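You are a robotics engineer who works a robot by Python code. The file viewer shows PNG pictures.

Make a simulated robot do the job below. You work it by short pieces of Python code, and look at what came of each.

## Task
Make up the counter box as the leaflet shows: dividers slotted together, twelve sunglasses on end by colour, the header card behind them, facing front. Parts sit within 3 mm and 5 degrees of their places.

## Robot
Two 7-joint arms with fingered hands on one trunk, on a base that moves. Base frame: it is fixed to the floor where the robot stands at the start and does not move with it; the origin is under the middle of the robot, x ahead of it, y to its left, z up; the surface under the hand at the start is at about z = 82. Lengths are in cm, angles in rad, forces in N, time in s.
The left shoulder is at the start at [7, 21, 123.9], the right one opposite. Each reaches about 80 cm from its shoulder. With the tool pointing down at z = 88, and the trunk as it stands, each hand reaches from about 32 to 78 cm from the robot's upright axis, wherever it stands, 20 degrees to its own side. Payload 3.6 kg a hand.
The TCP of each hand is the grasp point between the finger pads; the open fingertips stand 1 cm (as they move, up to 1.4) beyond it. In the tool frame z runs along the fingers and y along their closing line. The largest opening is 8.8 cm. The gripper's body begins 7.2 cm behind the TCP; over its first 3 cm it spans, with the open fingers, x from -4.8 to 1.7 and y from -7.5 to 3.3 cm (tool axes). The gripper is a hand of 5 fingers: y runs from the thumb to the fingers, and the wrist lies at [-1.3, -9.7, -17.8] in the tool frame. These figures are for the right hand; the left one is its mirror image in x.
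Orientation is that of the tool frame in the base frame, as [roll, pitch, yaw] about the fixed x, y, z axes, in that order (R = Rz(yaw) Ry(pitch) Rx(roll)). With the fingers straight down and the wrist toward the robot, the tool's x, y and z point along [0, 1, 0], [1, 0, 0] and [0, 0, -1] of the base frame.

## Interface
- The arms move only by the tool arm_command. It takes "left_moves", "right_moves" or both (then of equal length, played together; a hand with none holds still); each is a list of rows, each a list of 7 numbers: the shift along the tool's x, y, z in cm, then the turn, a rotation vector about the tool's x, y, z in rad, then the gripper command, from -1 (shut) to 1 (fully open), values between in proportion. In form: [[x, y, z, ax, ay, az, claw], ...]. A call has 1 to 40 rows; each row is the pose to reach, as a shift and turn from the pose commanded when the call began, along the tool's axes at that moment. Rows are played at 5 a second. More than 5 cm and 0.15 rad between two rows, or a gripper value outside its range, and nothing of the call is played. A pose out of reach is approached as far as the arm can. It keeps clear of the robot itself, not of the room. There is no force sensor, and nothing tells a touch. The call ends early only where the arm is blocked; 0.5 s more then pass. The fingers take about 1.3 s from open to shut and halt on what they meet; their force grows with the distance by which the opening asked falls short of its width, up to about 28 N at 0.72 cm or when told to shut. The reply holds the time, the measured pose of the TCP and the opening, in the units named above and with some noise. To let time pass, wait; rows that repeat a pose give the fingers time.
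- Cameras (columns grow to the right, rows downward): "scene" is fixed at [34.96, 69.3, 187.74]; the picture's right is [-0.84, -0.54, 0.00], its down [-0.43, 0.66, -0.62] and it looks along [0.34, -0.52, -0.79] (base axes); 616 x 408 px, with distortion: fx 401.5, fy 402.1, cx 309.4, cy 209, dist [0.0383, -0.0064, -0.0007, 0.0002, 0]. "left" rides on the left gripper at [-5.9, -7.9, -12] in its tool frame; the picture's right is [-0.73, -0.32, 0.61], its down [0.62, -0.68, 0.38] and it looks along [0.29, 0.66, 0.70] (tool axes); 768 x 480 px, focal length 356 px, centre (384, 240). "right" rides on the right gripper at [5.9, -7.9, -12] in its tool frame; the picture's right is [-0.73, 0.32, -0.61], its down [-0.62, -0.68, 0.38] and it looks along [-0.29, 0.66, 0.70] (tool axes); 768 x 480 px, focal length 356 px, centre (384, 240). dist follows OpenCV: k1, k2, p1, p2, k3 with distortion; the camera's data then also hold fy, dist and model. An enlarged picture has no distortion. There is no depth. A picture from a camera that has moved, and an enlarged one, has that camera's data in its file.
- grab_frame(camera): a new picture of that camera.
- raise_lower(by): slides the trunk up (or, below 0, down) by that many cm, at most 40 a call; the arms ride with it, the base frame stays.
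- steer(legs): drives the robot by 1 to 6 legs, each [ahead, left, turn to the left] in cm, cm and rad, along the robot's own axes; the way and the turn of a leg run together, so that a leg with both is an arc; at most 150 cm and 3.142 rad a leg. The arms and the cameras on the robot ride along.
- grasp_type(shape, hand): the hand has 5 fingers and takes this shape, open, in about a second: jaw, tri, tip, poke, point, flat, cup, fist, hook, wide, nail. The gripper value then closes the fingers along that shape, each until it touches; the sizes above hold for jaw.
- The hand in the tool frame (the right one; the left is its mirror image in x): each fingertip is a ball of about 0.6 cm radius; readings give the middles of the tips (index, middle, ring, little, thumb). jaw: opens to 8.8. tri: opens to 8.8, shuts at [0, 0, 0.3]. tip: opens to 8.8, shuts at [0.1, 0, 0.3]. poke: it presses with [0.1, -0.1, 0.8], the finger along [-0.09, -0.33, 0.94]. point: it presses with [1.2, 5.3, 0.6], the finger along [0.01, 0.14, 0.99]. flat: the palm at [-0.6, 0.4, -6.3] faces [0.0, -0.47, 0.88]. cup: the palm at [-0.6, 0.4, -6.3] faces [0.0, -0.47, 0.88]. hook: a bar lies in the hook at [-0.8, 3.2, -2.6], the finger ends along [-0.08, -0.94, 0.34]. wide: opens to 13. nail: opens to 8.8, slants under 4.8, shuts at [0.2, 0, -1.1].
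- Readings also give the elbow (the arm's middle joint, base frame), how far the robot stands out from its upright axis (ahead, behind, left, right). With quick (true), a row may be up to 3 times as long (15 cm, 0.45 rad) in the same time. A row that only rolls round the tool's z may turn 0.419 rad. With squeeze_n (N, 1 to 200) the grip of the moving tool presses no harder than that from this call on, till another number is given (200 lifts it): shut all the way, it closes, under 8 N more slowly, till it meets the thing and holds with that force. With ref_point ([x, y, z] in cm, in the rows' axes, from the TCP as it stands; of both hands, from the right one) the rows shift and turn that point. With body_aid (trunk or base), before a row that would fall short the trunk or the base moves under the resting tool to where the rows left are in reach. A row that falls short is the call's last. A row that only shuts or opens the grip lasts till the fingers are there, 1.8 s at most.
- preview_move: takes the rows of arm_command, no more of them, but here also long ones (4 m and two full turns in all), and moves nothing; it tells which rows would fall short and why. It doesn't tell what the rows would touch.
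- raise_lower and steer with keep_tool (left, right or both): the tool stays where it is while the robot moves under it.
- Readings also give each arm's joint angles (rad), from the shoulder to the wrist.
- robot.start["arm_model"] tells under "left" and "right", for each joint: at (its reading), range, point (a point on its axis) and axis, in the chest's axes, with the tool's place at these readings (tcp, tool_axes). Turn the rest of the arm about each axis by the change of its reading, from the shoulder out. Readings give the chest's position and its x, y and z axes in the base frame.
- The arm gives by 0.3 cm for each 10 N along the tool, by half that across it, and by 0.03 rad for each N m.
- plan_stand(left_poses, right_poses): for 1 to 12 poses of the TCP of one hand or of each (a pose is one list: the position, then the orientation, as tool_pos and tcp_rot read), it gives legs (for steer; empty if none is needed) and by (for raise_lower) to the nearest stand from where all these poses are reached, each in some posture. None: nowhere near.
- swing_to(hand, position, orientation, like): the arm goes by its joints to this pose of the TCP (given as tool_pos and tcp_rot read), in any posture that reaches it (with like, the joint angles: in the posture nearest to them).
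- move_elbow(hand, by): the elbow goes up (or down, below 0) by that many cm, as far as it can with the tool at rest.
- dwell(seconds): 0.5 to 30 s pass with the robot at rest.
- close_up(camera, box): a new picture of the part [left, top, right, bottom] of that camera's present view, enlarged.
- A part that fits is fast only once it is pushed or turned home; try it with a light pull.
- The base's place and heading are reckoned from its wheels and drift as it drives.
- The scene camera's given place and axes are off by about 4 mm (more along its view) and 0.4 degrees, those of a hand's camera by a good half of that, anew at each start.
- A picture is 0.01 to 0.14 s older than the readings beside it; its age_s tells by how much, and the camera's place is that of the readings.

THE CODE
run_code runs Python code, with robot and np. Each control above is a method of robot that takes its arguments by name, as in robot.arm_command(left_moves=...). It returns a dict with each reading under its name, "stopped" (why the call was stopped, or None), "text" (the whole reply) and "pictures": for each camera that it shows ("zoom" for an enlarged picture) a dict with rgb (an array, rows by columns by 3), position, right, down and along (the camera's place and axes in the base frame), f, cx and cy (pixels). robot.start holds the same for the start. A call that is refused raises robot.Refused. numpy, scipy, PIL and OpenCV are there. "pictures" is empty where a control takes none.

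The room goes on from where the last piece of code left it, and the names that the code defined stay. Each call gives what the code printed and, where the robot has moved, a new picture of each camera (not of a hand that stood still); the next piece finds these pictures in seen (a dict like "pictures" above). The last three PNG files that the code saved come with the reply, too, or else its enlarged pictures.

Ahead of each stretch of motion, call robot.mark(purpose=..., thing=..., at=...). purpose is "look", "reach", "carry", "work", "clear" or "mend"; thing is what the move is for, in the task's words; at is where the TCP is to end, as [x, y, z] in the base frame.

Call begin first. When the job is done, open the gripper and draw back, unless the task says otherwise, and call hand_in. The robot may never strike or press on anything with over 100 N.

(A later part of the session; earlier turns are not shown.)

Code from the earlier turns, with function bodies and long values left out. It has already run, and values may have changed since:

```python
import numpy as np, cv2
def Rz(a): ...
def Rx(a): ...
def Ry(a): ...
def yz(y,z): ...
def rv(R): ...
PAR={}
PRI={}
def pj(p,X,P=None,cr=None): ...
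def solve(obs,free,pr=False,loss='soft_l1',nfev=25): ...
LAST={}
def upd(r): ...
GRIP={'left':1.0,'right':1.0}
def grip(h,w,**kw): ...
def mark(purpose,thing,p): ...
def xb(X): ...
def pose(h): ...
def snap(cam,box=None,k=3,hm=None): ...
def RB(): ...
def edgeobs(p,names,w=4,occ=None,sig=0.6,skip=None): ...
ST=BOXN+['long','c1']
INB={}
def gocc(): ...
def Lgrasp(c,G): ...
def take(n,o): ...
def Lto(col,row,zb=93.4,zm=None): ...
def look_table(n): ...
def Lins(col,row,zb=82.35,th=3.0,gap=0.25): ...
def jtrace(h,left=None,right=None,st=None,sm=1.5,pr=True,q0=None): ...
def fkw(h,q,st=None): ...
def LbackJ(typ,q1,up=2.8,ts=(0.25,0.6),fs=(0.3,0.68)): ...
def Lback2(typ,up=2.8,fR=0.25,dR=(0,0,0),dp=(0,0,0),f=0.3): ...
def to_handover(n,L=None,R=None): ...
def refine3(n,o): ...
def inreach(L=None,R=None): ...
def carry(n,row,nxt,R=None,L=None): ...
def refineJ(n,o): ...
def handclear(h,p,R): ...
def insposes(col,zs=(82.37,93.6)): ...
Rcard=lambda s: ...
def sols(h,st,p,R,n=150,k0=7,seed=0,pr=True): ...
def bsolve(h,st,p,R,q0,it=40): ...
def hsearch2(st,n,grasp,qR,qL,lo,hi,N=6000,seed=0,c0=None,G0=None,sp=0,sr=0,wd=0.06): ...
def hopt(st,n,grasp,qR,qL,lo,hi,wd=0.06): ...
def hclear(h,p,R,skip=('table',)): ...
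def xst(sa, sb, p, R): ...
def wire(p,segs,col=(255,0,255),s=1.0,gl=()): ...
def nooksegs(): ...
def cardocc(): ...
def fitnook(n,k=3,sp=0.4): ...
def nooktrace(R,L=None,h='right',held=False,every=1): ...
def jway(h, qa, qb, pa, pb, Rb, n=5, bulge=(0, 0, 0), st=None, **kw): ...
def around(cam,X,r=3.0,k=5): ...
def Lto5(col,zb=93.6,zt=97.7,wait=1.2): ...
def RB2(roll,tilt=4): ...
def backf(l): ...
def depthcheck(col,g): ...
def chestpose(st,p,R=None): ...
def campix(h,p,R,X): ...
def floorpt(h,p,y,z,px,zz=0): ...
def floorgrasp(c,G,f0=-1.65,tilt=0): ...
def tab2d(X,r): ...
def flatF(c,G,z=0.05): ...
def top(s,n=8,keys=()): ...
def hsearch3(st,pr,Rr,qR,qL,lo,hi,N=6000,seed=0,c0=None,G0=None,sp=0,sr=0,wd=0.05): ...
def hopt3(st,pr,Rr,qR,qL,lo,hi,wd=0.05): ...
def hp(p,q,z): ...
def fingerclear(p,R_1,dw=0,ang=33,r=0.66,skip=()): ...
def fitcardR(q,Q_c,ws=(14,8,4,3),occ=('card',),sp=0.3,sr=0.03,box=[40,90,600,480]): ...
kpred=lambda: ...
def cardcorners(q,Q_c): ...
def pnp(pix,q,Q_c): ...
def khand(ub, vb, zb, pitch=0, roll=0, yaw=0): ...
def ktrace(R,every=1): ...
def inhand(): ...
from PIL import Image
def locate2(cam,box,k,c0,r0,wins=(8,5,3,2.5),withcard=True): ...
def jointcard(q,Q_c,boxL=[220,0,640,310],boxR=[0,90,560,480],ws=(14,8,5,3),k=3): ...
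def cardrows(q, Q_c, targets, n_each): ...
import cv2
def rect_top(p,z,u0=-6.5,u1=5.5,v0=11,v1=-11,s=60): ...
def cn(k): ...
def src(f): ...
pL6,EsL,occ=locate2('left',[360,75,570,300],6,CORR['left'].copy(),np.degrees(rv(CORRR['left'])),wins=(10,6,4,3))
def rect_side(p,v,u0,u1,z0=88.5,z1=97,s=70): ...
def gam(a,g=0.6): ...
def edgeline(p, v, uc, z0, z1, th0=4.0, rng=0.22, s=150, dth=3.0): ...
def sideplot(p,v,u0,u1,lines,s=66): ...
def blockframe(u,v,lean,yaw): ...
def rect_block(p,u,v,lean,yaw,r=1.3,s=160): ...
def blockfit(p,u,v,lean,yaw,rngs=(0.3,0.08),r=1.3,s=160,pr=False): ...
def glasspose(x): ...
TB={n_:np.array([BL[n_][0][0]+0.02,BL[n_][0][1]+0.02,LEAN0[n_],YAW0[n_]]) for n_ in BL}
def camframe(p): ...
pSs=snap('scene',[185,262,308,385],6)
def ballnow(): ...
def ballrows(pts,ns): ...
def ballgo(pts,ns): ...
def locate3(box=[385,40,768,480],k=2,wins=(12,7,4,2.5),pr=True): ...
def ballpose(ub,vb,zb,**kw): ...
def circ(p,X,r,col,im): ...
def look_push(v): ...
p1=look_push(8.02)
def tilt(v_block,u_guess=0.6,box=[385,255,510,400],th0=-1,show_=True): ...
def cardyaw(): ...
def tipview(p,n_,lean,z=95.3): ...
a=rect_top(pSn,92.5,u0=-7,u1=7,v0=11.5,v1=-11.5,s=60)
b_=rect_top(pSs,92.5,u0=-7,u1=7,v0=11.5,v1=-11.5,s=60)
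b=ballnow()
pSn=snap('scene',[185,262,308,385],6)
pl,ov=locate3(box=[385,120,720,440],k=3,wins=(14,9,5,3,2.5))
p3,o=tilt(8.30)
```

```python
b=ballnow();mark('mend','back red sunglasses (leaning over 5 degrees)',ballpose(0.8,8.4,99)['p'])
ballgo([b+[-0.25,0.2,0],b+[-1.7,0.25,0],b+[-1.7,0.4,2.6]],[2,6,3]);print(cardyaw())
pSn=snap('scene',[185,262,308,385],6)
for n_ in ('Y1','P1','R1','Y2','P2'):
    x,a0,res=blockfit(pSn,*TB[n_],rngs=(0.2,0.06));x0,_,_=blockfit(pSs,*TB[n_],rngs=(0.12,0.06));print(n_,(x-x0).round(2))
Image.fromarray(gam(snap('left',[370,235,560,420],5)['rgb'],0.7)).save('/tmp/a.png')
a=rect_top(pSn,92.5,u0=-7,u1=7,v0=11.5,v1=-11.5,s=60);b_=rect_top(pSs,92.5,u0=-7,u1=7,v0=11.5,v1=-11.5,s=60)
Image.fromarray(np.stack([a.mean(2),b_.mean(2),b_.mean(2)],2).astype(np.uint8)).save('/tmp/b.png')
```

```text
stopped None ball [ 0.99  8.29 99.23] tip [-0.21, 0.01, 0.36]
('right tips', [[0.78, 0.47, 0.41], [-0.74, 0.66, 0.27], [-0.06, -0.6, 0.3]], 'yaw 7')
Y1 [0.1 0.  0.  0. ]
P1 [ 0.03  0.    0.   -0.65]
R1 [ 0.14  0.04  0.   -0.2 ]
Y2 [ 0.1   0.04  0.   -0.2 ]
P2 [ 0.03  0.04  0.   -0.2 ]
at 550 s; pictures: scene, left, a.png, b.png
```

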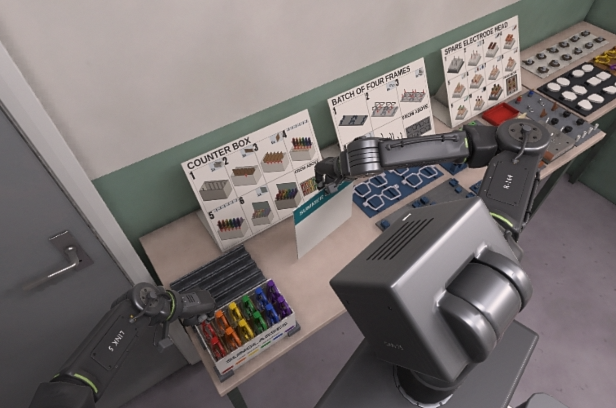

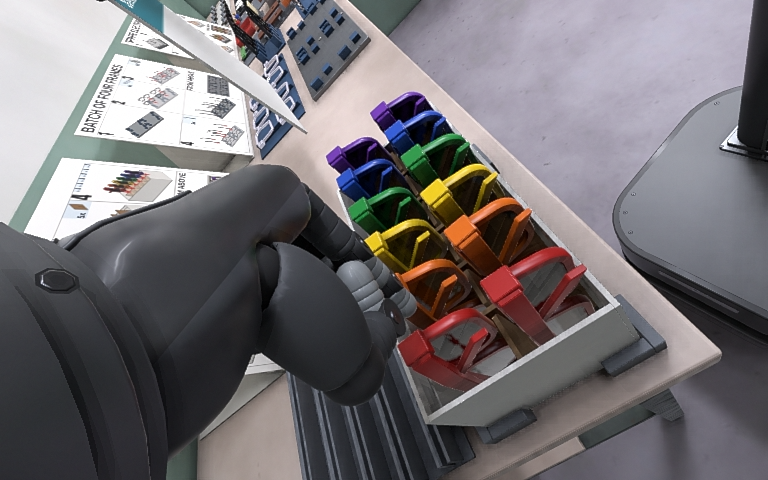

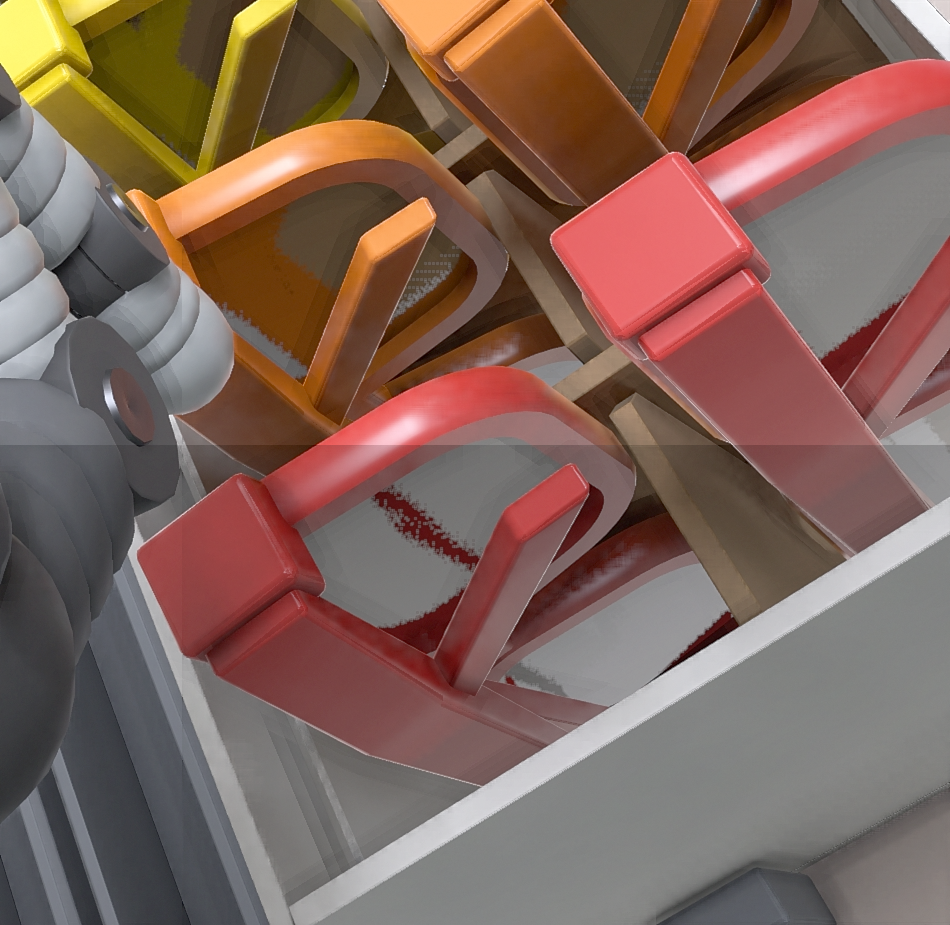

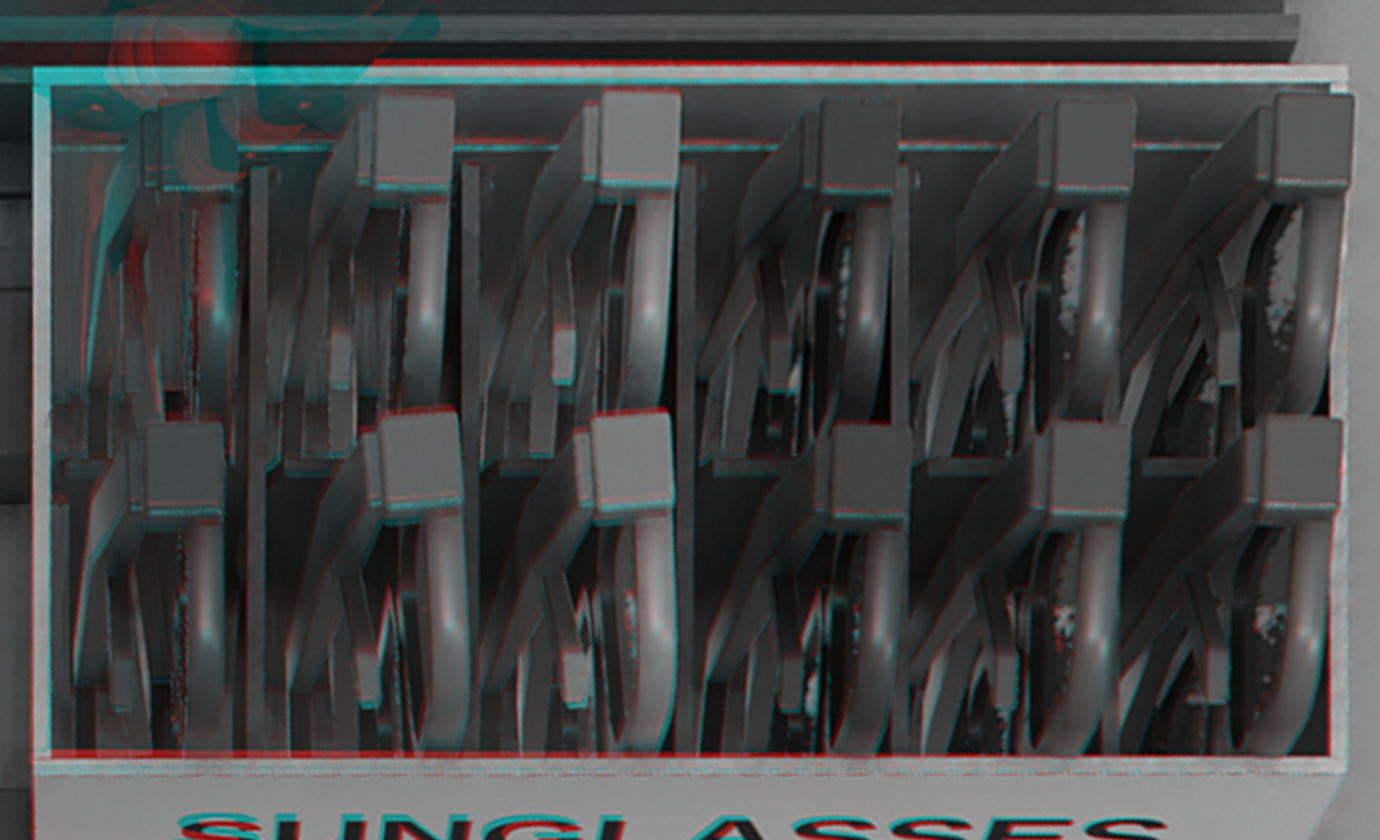

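```python
BOX_OLD=PAR['box'].copy()
for n_ in TB: pass
PRI['box']=(PAR['box'].copy()+[0.085,0.02,-0.006],np.array([.1,.1,.01]));PAR['box'][:]=PRI['box'][0]
occ=list(ST)+['g%d'%k_ for k_ in range(len(INB))]
for w in (6,4,3):
    Es=edgeobs(pSn,['boxF','boxB','boxR','boxL'],w,occ=occ,sig=1.0,skip=lambda n,ax,s1,s2:ax==2 or s2<0);rr=solve(Es,['box'])
print(len(Es),np.sqrt(np.mean(rr**2)).round(2),(PAR['box']-BOX_OLD).round(4));B_NEW=PAR['box'].copy()
PAR['box'][:]=BOX_OLD;PRI['box']=(BOX_OLD.copy(),np.array([.1,.1,.01]))
for w in (6,4,3):
    Es=edgeobs(pSs,['boxF','boxB','boxR','boxL'],w,occ=occ,sig=1.0,skip=lambda n,ax,s1,s2:ax==2 or s2<0);rr=solve(Es,['box'])
print('same fit on the picture before',(PAR['box']-BOX_OLD).round(4));PAR['box'][:]=BOX_OLD+(B_NEW-PAR['box']);print(PAR['box'],(PAR['box']-BOX_OLD).round(4))
PRI['box']=(PAR['box'].copy(),np.array([.1,.1,.005]))
for n_ in TB: INB[n_]=glasspose(TB[n_])
RPK=RB()@yz([0,-1,0],[0,0,-1])
pl,ov=locate3(box=[385,120,720,440],k=3,wins=(14,9,5,3,2.5))
pb=snap('left',[370,235,560,420],5)
x,a0,res=blockfit(pb,3.4,8.3,2,2,rngs=(0.7,0.15,0.06),pr=True);print('R2',x.round(2))
x1,a1,res=blockfit(pb,*TB['R1'],rngs=(0.15,0.06),pr=True);print('R1',(x1-TB['R1']).round(2))
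Image.fromarray(np.hstack([a0,a1])).save('/tmp/b.png')
p3,o=tilt(x[1]-0.1,u_guess=x[0]-3.35,box=[385,270,530,410],th0=2)
```

```text
8 0.28 [ 0.09  0.03 -0.01]
same fit on the picture before [0. 0. 0.]
[48.07 67.63  0.01] [ 0.09  0.03 -0.01]
edges ['boxF1', 'boxF1', 'boxF2', 'boxB1', 'boxB1', 'boxB2', 'boxL0', 'boxL0', 'boxI1', 'boxI1', 'c31', 'c41', 'c51'] rms 0.48 d [-0.01 -0.19  0.1 ] [-0.03 -0.09 -0.08] ball [ 1.03  8.39 99.24]
   edges [[1.19, 0.0, 1.2], [1.12, 0.0, -1.0]]
R2 [2.92 8.65 2.   3.55]
   edges [[1.12, 0.0, -1.3], [1.65, 0.0, 1.5]]
R1 [ 0.04  0.03  0.   -1.5 ]
rim edges [[0.12, 3.7, 0.72], [-0.3, 3.3, 0.91], [-0.33, 4.2, 0.88]]
at 550 s; pictures: b.png, a.png
```

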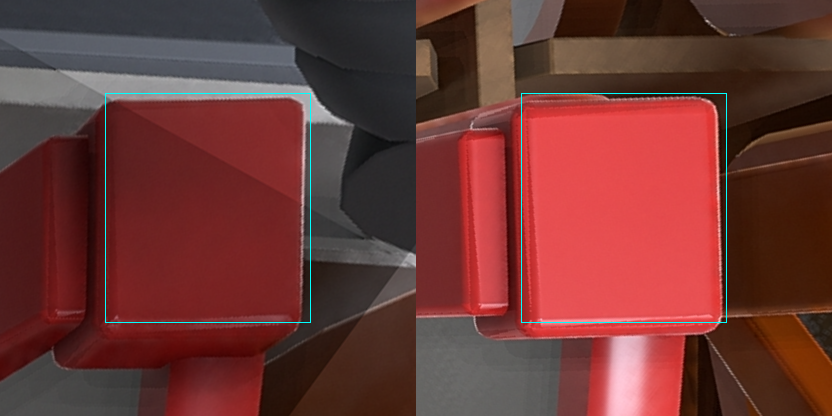

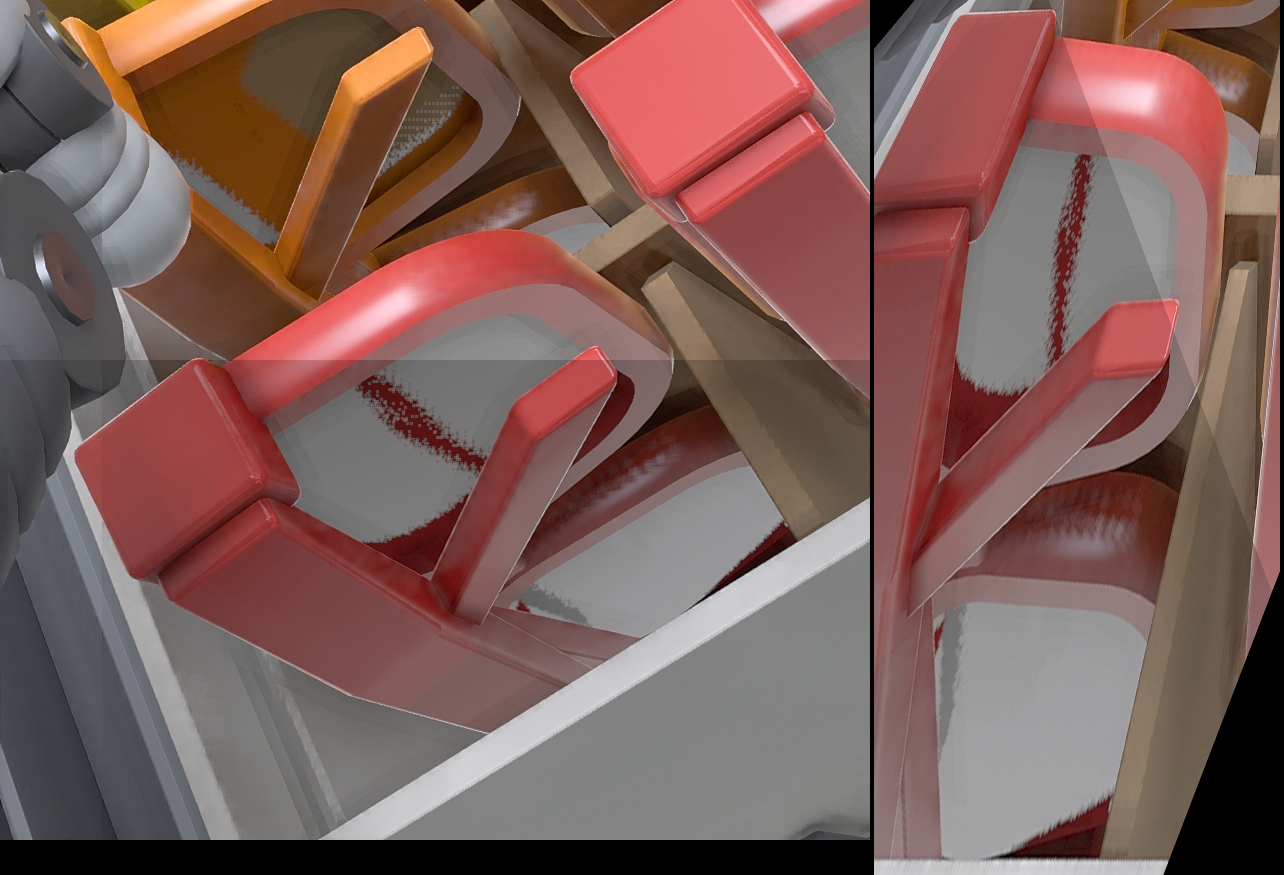

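```python
r=robot.grasp_type(shape='tri',hand='left');upd(r);print(LAST['left_fingertips'],LAST['left_width'],GRIP,cardyaw())
pl,ov=locate3(box=[385,120,720,440],k=3,wins=(14,9,5,3,2.5))
pb=snap('left',[370,235,560,420],5)
x,a0,res=blockfit(pb,2.9,8.6,3.2,3,rngs=(0.25,0.06),pr=True);print('R2',x.round(2))
x1,a1,res=blockfit(pb,*TB['R1'],rngs=(0.15,0.06),pr=True);print('R1',(x1-TB['R1']).round(2))
pSn=snap('scene',[185,262,308,385],6)
a=rect_top(pSn,96.42,u0=-7,u1=4.8,v0=11,v1=-11,s=70);Image.fromarray(a).save('/tmp/b.png')
p3,o=tilt(x[1]-0.1,u_guess=x[0]-3.2,box=[385,270,530,410],th0=3)
```

```text
[[-0.55, 4.64, 0.29], [0.83, 4.32, 0.41], [2.07, -0.58, -4.59], [3.09, -0.65, -5.16], [0.07, -4.72, 0.16]] 7.68 {'left': 0.9318181818181817, 'right': -1.0} ('right tips', [[0.78, 0.47, 0.41], [-0.63, 0.48, 0.26], [0.1, -0.74, 0.21]], 'yaw 0')
edges ['boxF1', 'boxF1', 'boxF2', 'boxB1', 'boxB1', 'boxB2', 'boxL0', 'boxL0', 'c31', 'c41', 'c51'] rms 0.44 d [ 0.07  0.   -0.04] [-0.15 -0.05 -0.11] ball [ 0.95  8.38 99.3 ]
   edges [[0.97, -0.0, 1.0], [1.22, 0.0, -0.8]]
R2 [2.92 8.64 3.2  3.9 ]
   edges [[1.17, 0.0, -1.2], [1.65, 0.0, 1.1]]
R1 [ 0.04  0.03  0.   -1.35]
rim edges [[0.12, 3.6, 0.78], [-0.3, 3.4, 0.89], [-0.31, 3.5, 1.14]]
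at 551 s; pictures: scene, left, b.png, a.png
```

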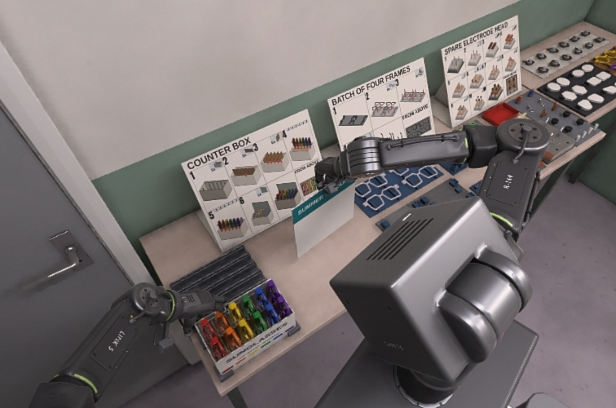

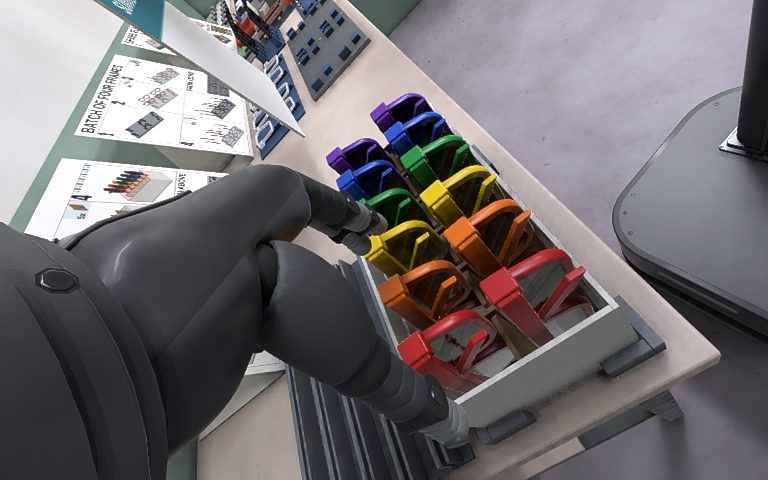

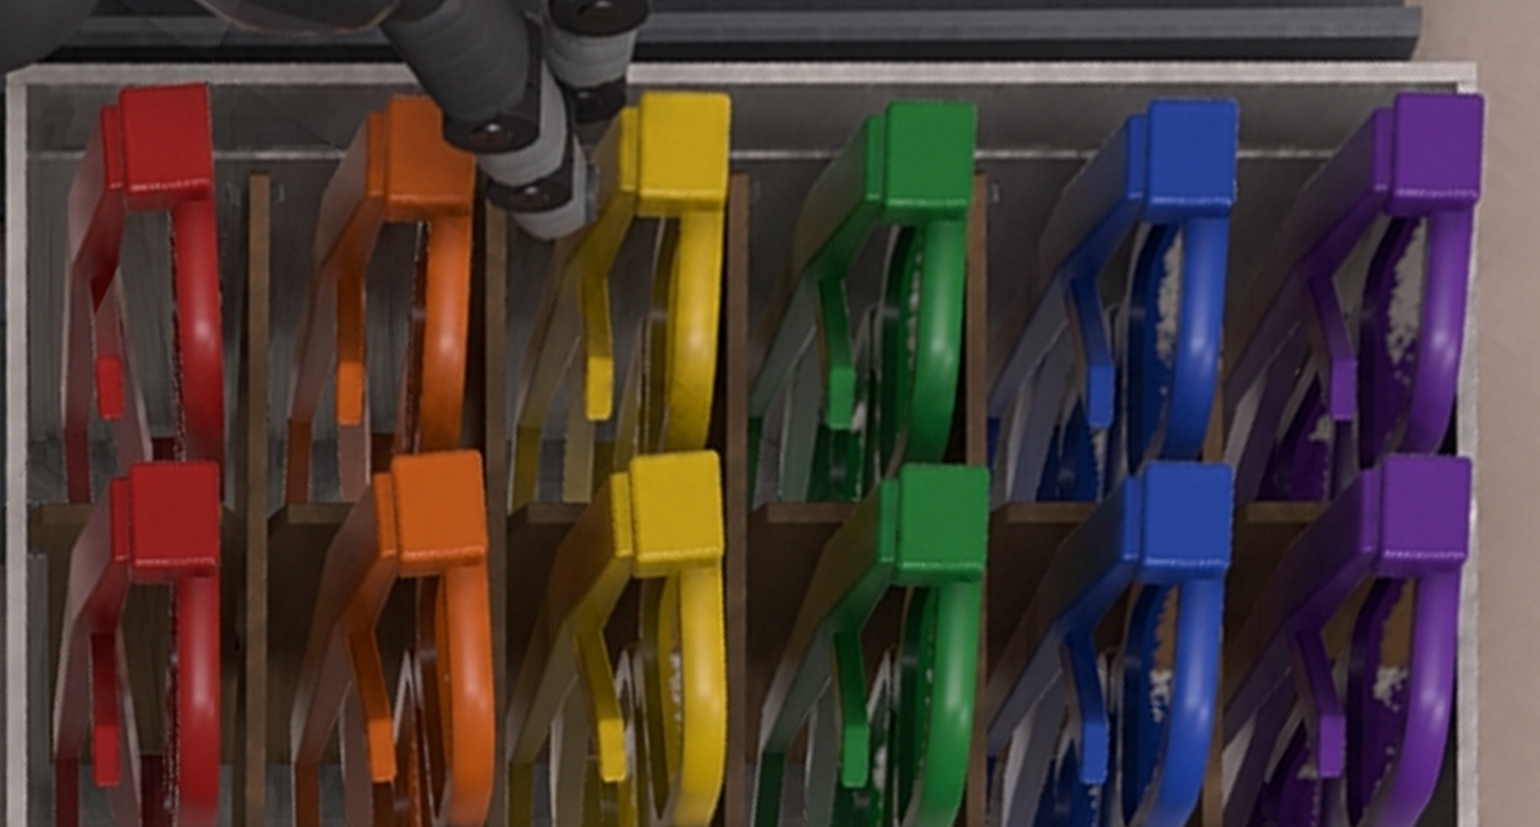

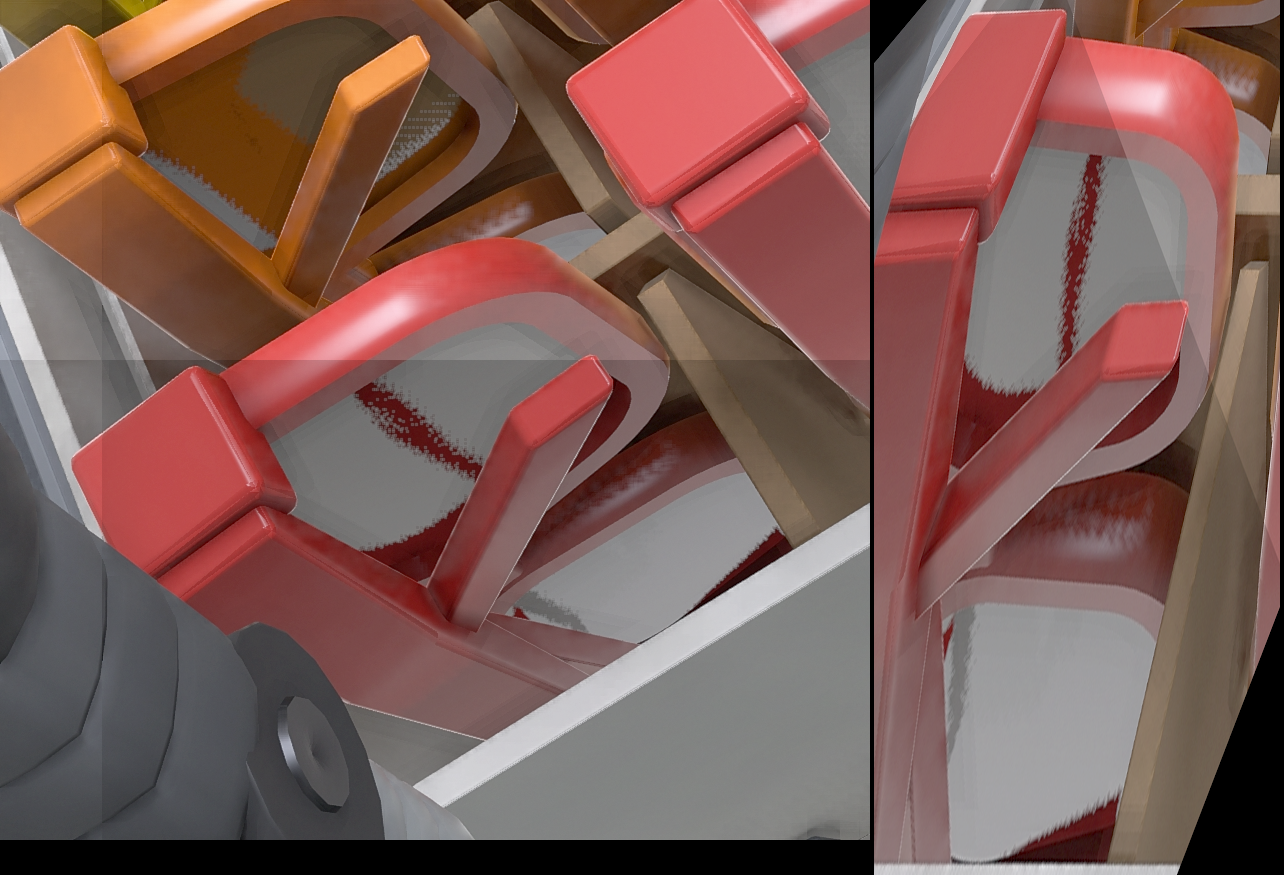

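```python
TB['R2']=np.array([2.88,8.62,3.2,3.7]);INB['R2']=glasspose(TB['R2'])
claw=lambda w:2*w/8.8-1
def pinchpose(x,dz=0):
    p,R=Lgrasp(*glasspose(x));return p+[0,0,0.07+dz],R
def handrows(tg,ns):
    p,R=pose('left');rows=[];prev=np.r_[np.zeros(6),GRIP['left']]
    for (pt,Rt,cl),n_ in zip(tg,ns):
        x=np.r_[R.T@(pt-p),rv(R.T@Rt),cl];fr=np.arange(1,n_+1)/n_ if np.isscalar(n_) else np.array(n_)
        for f in fr: rows.append((prev+(x-prev)*f).tolist())
        prev=x
    return rows
def handgo(tg,ns,**kw):
    rows=handrows(tg,ns);r=robot.arm_command(left_moves=rows,**kw);upd(r);GRIP['left']=rows[-1][6]
    print('t',LAST.get('clock'),'stopped',r['stopped'],'w',LAST['left_width'],cardyaw()[2]);return r
def handerr(pt,Rt):
    p,R=pose('left');print('hand - aim: d',(RB().T@(p-pt)).round(2),'rot',np.degrees(rv(RB().T@R@Rt.T@RB())).round(2),'tips',np.array(LAST['left_fingertips'])[[0,1,4]].tolist())
def tipsview(fn='a',box=[350,235,520,400],k=5):
    p_=snap('left',box,k);im=gam(p_['rgb'],0.7).copy();pp,RR=pose('left')
    for t in np.array(LAST['left_fingertips'])[[0,1,4]]: circ(p_,pp+RR@t,0.6,(0,255,0),im)
    Image.fromarray(im).save(f'/tmp/{fn}.png');return p_
pt,Rt=pinchpose(TB['R2'],1.9)
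mark('mend','back red sunglasses (turned in its cell)',pinchpose(TB['R2'])[0])
handgo([(pt+[0,0,1.0],Rt,claw(3.0)),(pt,Rt,claw(2.15))],[4,3])
pl,ov=locate3(box=[385,120,720,440],k=3,wins=(14,9,5,3,2.5));handerr(pt,Rt);tipsview()
print(fingerclear(*pinchpose(TB['R2'])))
```

```text
t 552.9 stopped None w 2.08 yaw 0
edges ['boxF1', 'boxF1', 'boxF2', 'boxB1', 'boxB1', 'boxB2', 'boxL0', 'boxL0', 'c41', 'c51', 'c51'] rms 0.54 d [-0.02  0.04  0.05] [-0.09 -0.1  -0.05] ball [ 2.33  9.09 97.58]
hand - aim: d [-0.09  0.13 -0.  ] rot [0.12 0.3  0.03] tips [[-0.74, 1.46, 0.34], [0.81, 1.67, 0.29], [-0.07, -1.4, 0.08]]
{'index': ('R2', 0.04), 'middle': ('R2', 0.21), 'thumb': ('R2', 0.04)}
at 553 s; pictures: scene, left, a.png
```

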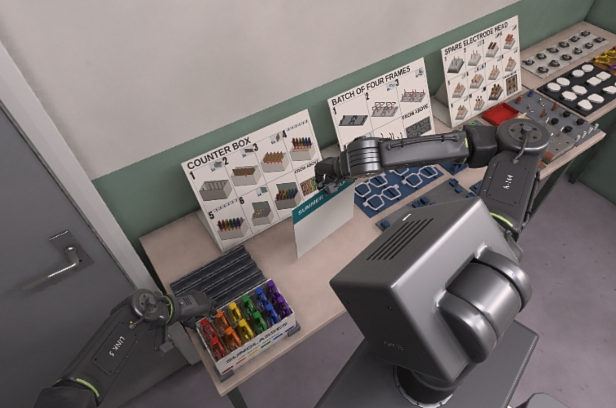

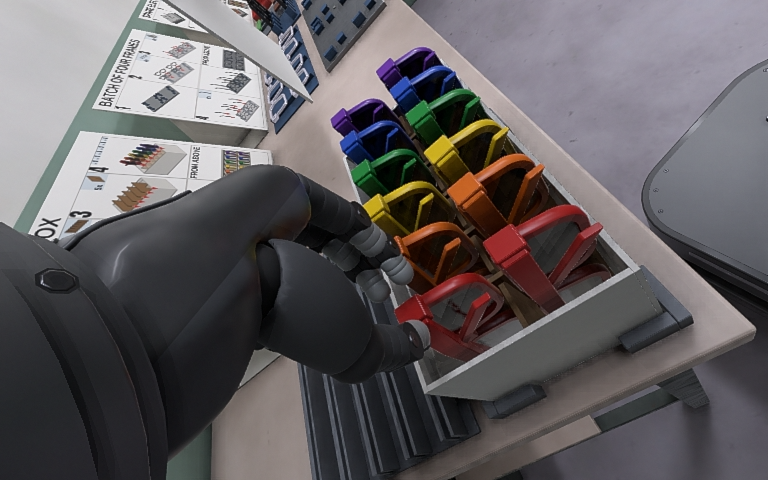

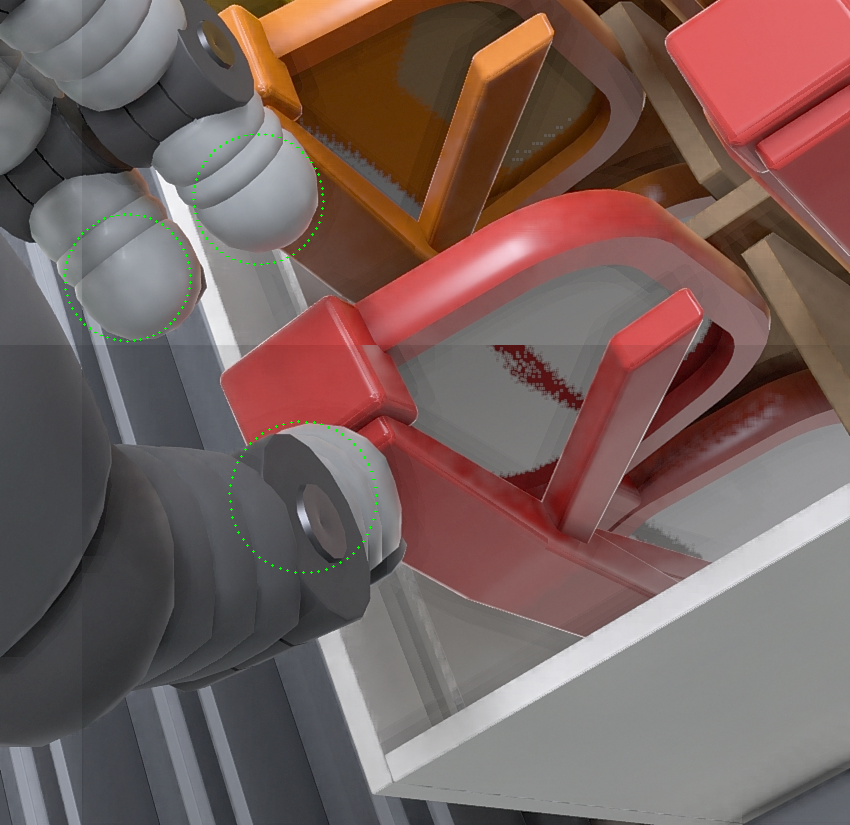

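```python
pt,Rt=pinchpose(TB['R2']);pt=pt+RB()@[0,0.03,0]
handgo([(pt+[0,0,1.1],Rt,claw(2.15)),(pt,Rt,claw(2.15))],[2,[0.45,0.8,1.0]])
pl,ov=locate3(box=[385,120,720,440],k=3,wins=(14,9,5,3,2.5));handerr(pt,Rt);tipsview()
def tipfit(p,x,rng=0.25):
    # temple tip's top face: fit its front edge and right edge; returns offsets (du,dv) from the prediction for pose x
    c_,Q_=blockframe(*x);s=200;r=0.8;t=np.arange(r,-r,-1/s);A_,B_=np.meshgrid(t,t,indexing='ij');o_=np.array(TIPF)
    px=pj(p,(np.stack([A_.ravel(),B_.ravel(),0*A_.ravel()],1)+o_)@Q_.T+c_).astype(np.float32)
    return cv2.remap(p['rgb'],px[:,0].reshape(A_.shape),px[:,1].reshape(A_.shape),cv2.INTER_CUBIC)
TIPF=[-2.98,0.98,-1.25]
pb=snap('left',[390,235,560,400],6);ims=[]
for n_ in ('R2','O2','R1','O1'):
    a=tipfit(pb,TB[n_]).copy();a[160,::4]=[0,255,255];a[::4,160]=[0,255,255];ims.append(a)
Image.fromarray(np.hstack(ims)).save('/tmp/b.png')
```

```text
t 554.5 stopped None w 2.26 yaw 0
edges ['boxF1', 'boxF1', 'boxF2', 'boxB2', 'boxL0', 'boxL0'] rms 0.69 d [ 0.06 -0.1  -0.04] [-0.06 -0.04 -0.04] ball [ 2.46  8.93 95.75]
hand - aim: d [ 0.04 -0.06  0.07] rot [ 0.23 -0.32  0.02] tips [[-0.75, 1.74, 0.32], [0.82, 1.73, 0.34], [-0.01, -1.69, 0.23]]
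at 555 s; pictures: scene, left, a.png, b.png
```

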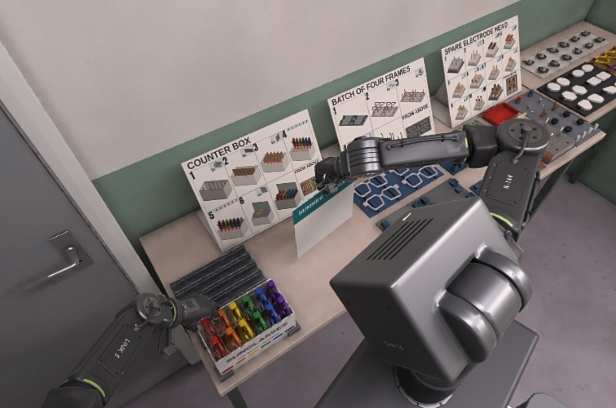

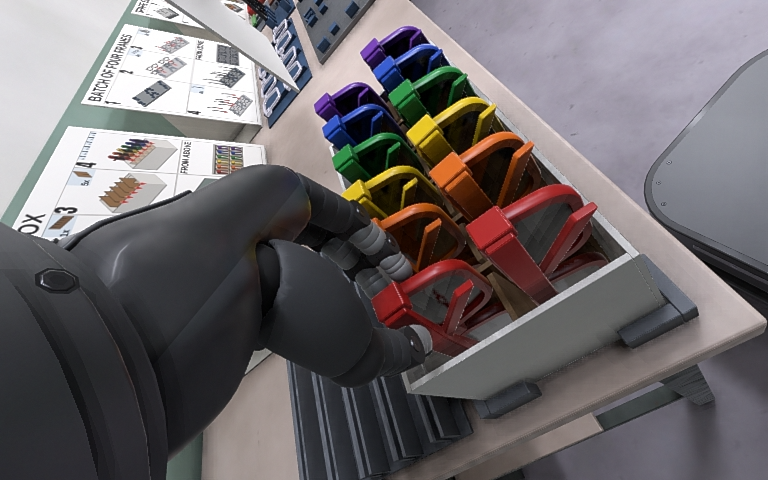

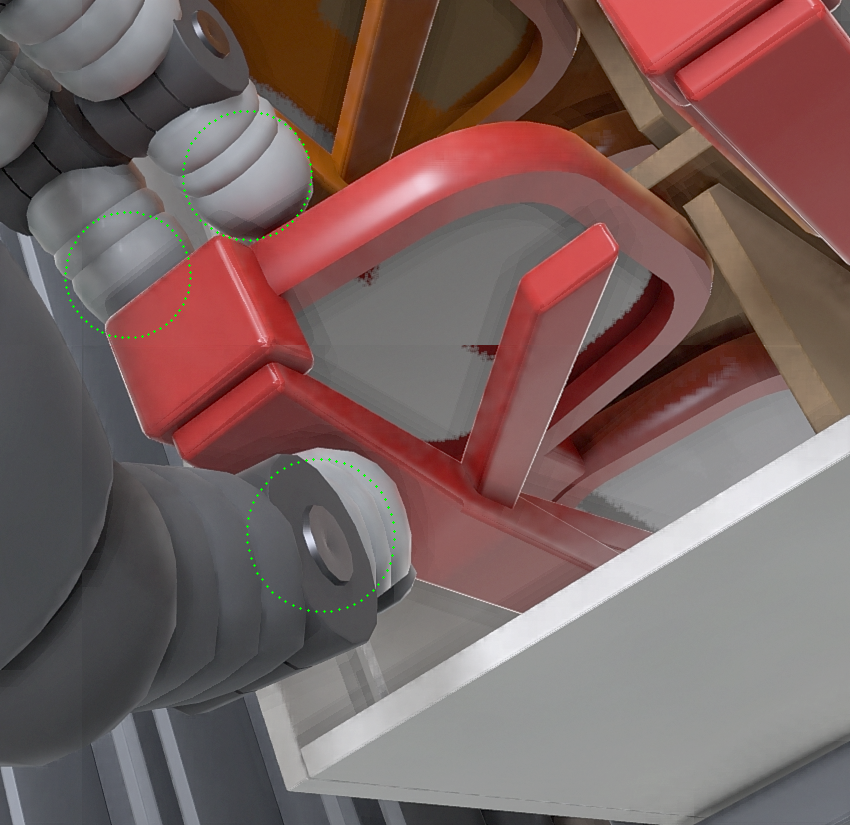

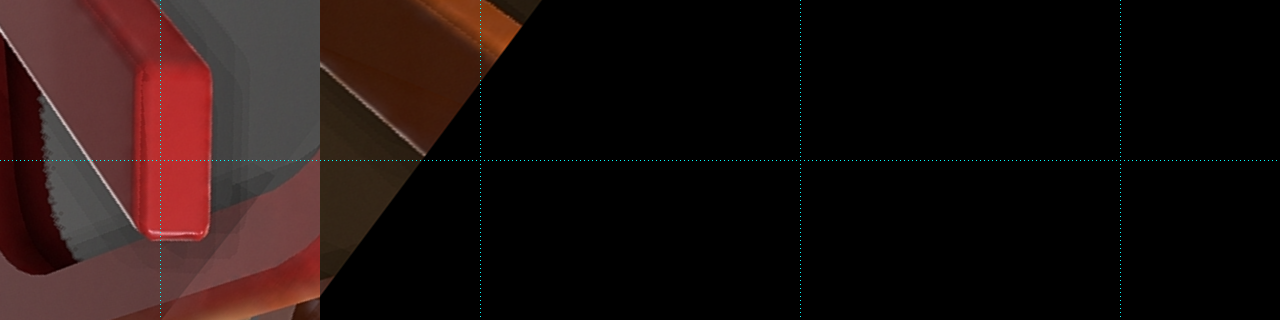

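```python
BOXP=[360,235,530,400]
p_open=snap('left',BOXP,5);x_open,_,_=blockfit(p_open,*TB['R2'],rngs=(0.15,0.06));print('before closing',x_open.round(2))
grip('left',0,squeeze_n=8,quiet=True);print(LAST['left_width'],GRIP,cardyaw())
pl,ov=locate3(box=[385,120,720,440],k=3,wins=(9,5,3,2.5));handerr(pt,Rt)
p_shut=snap('left',BOXP,5);x,a0,_=blockfit(p_shut,*TB['R2'],rngs=(0.25,0.06));print('shut',x.round(2))
def anag(a,b,fn='a'): Image.fromarray(np.stack([gam(a['rgb'].mean(2),.7),gam(b['rgb'].mean(2),.7),gam(b['rgb'].mean(2),.7)],2)).save(f'/tmp/{fn}.png')
anag(p_shut,p_open)
p3,o=tilt(x[1]-0.18,u_guess=x[0]-3.2,box=[400,240,530,380],th0=3,show_=False)
ims=[]
for p_ in (p_open,p_shut):
    a=tipfit(p_,TB['R2']).copy();a[160,::4]=[0,255,255];a[::4,160]=[0,255,255];ims.append(a)
Image.fromarray(np.hstack(ims)).save('/tmp/b.png')
```

```text
before closing [2.93 8.49 3.2  3.05]
1.29 {'left': -1.0, 'right': -1.0} ('right tips', [[0.75, 0.25, 0.45], [-0.74, 0.65, 0.32], [0.08, -0.67, 0.27]], 'yaw 15')
edges ['boxF1', 'boxF1', 'boxF2', 'boxB2', 'boxL0', 'boxL0', 'c41', 'c51'] rms 0.63 d [ 0.06 -0.1  -0.04] [-0.06 -0.04 -0.05] ball [ 2.44  8.94 95.73]
hand - aim: d [ 0.01 -0.05  0.05] rot [ 0.22 -0.3   0.03] tips [[-0.7, 1.13, 0.47], [0.71, 1.09, 0.39], [-0.01, -1.48, 0.15]]
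shut [2.96 8.71 3.2  2.65]
rim edges [[0.2, 4.0, 0.7], [-0.22, 3.9, 0.73], [-0.24, 3.9, 1.17]]
at 556 s; pictures: scene, left, a.png, b.png
```

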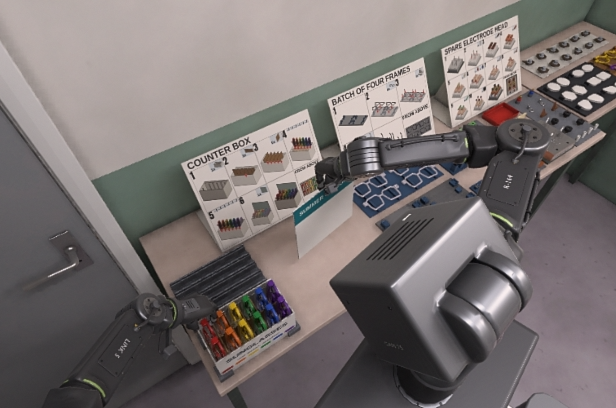

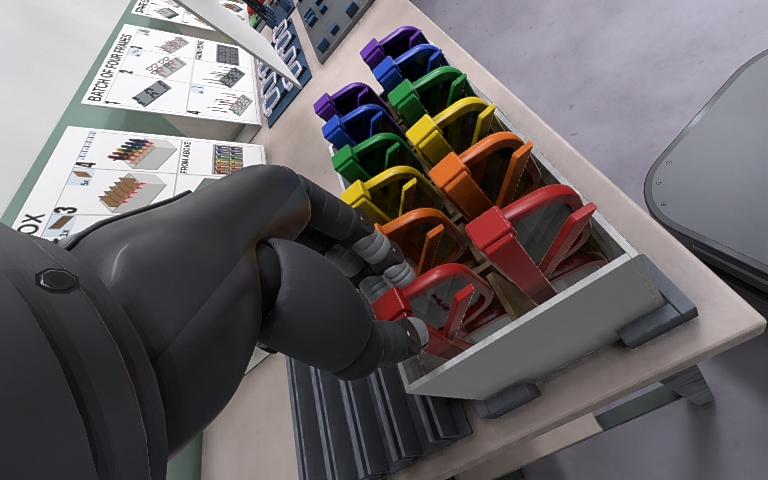

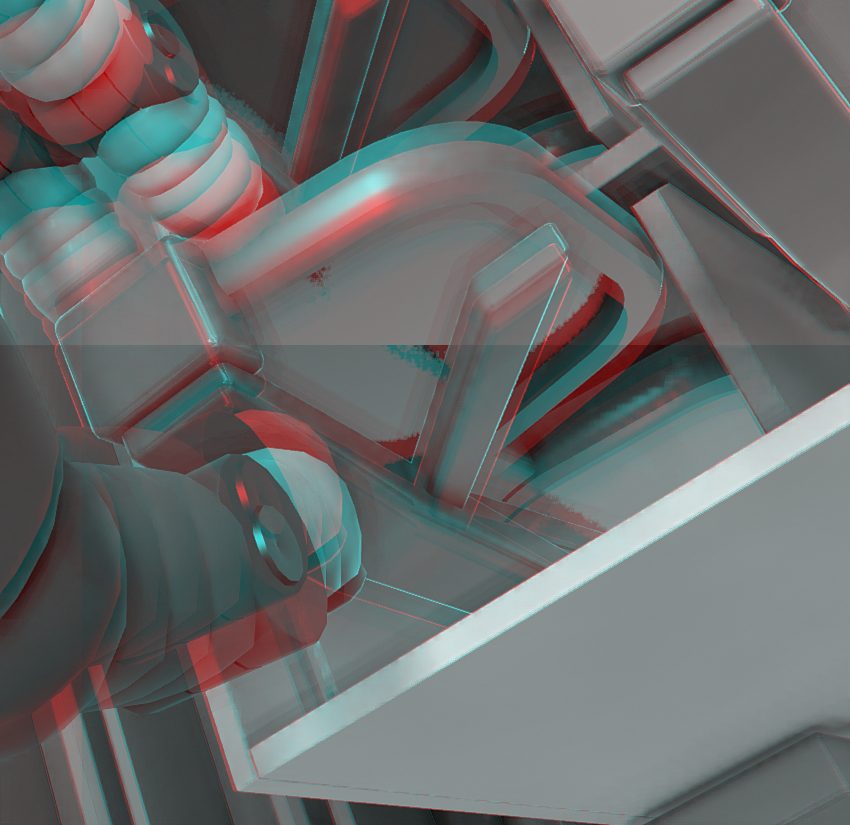

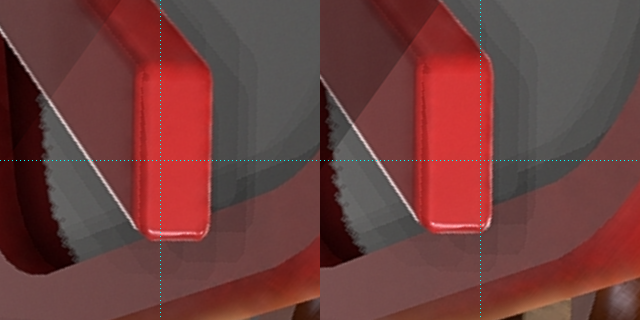

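```python
def frame6(x):
    # x: u,v,z of top-face centre (box), lean, roll, yaw (deg)
    return xb(np.array(x[:3],float)),RB()@Rx(x[4])@Ry(-x[3])@Rz(x[5])
def rect_rim(p,x,y=-0.03,s=110,x0=1.4,x1=-3.9,z0=0.3,z1=-10.3):
    c_,Q_=frame6(x);Z_,A_=np.meshgrid(np.arange(z0,z1,-1/s),np.arange(x0,x1,-1/s),indexing='ij')
    px=pj(p,np.stack([A_.ravel(),np.full(A_.size,y),Z_.ravel()],1)@Q_.T+c_).astype(np.float32)
    return cv2.remap(p['rgb'],px[:,0].reshape(A_.shape),px[:,1].reshape(A_.shape),cv2.INTER_CUBIC)
pbig=snap('left',[360,120,680,420],5)
xo=[2.93,8.49,96.42,3.2,0,3.3]
xr1,_,_=blockfit(pbig,*TB['R1'],rngs=(0.2,0.06));print(xr1.round(2))
ims=[gam(rect_rim(p_open,xo),.6),gam(rect_rim(pbig,[xr1[0],xr1[1],96.42,4.6,0,0.5]),.6),gam(rect_rim(pL6,[2.76,8.36,96.42,5.1,0,0]),.6)]
for a in ims:
    for z in range(0,11): a[int((0.3+z)*110),::6]=[0,255,255]
    for u in range(-3,2): a[::6,int((1.4-u)*110)]=[0,255,255]
Image.fromarray(np.hstack(ims)).save('/tmp/a.png')
```

```text
[-2.42  8.56  4.6   0.4 ]
at 556 s; pictures: a.png
```

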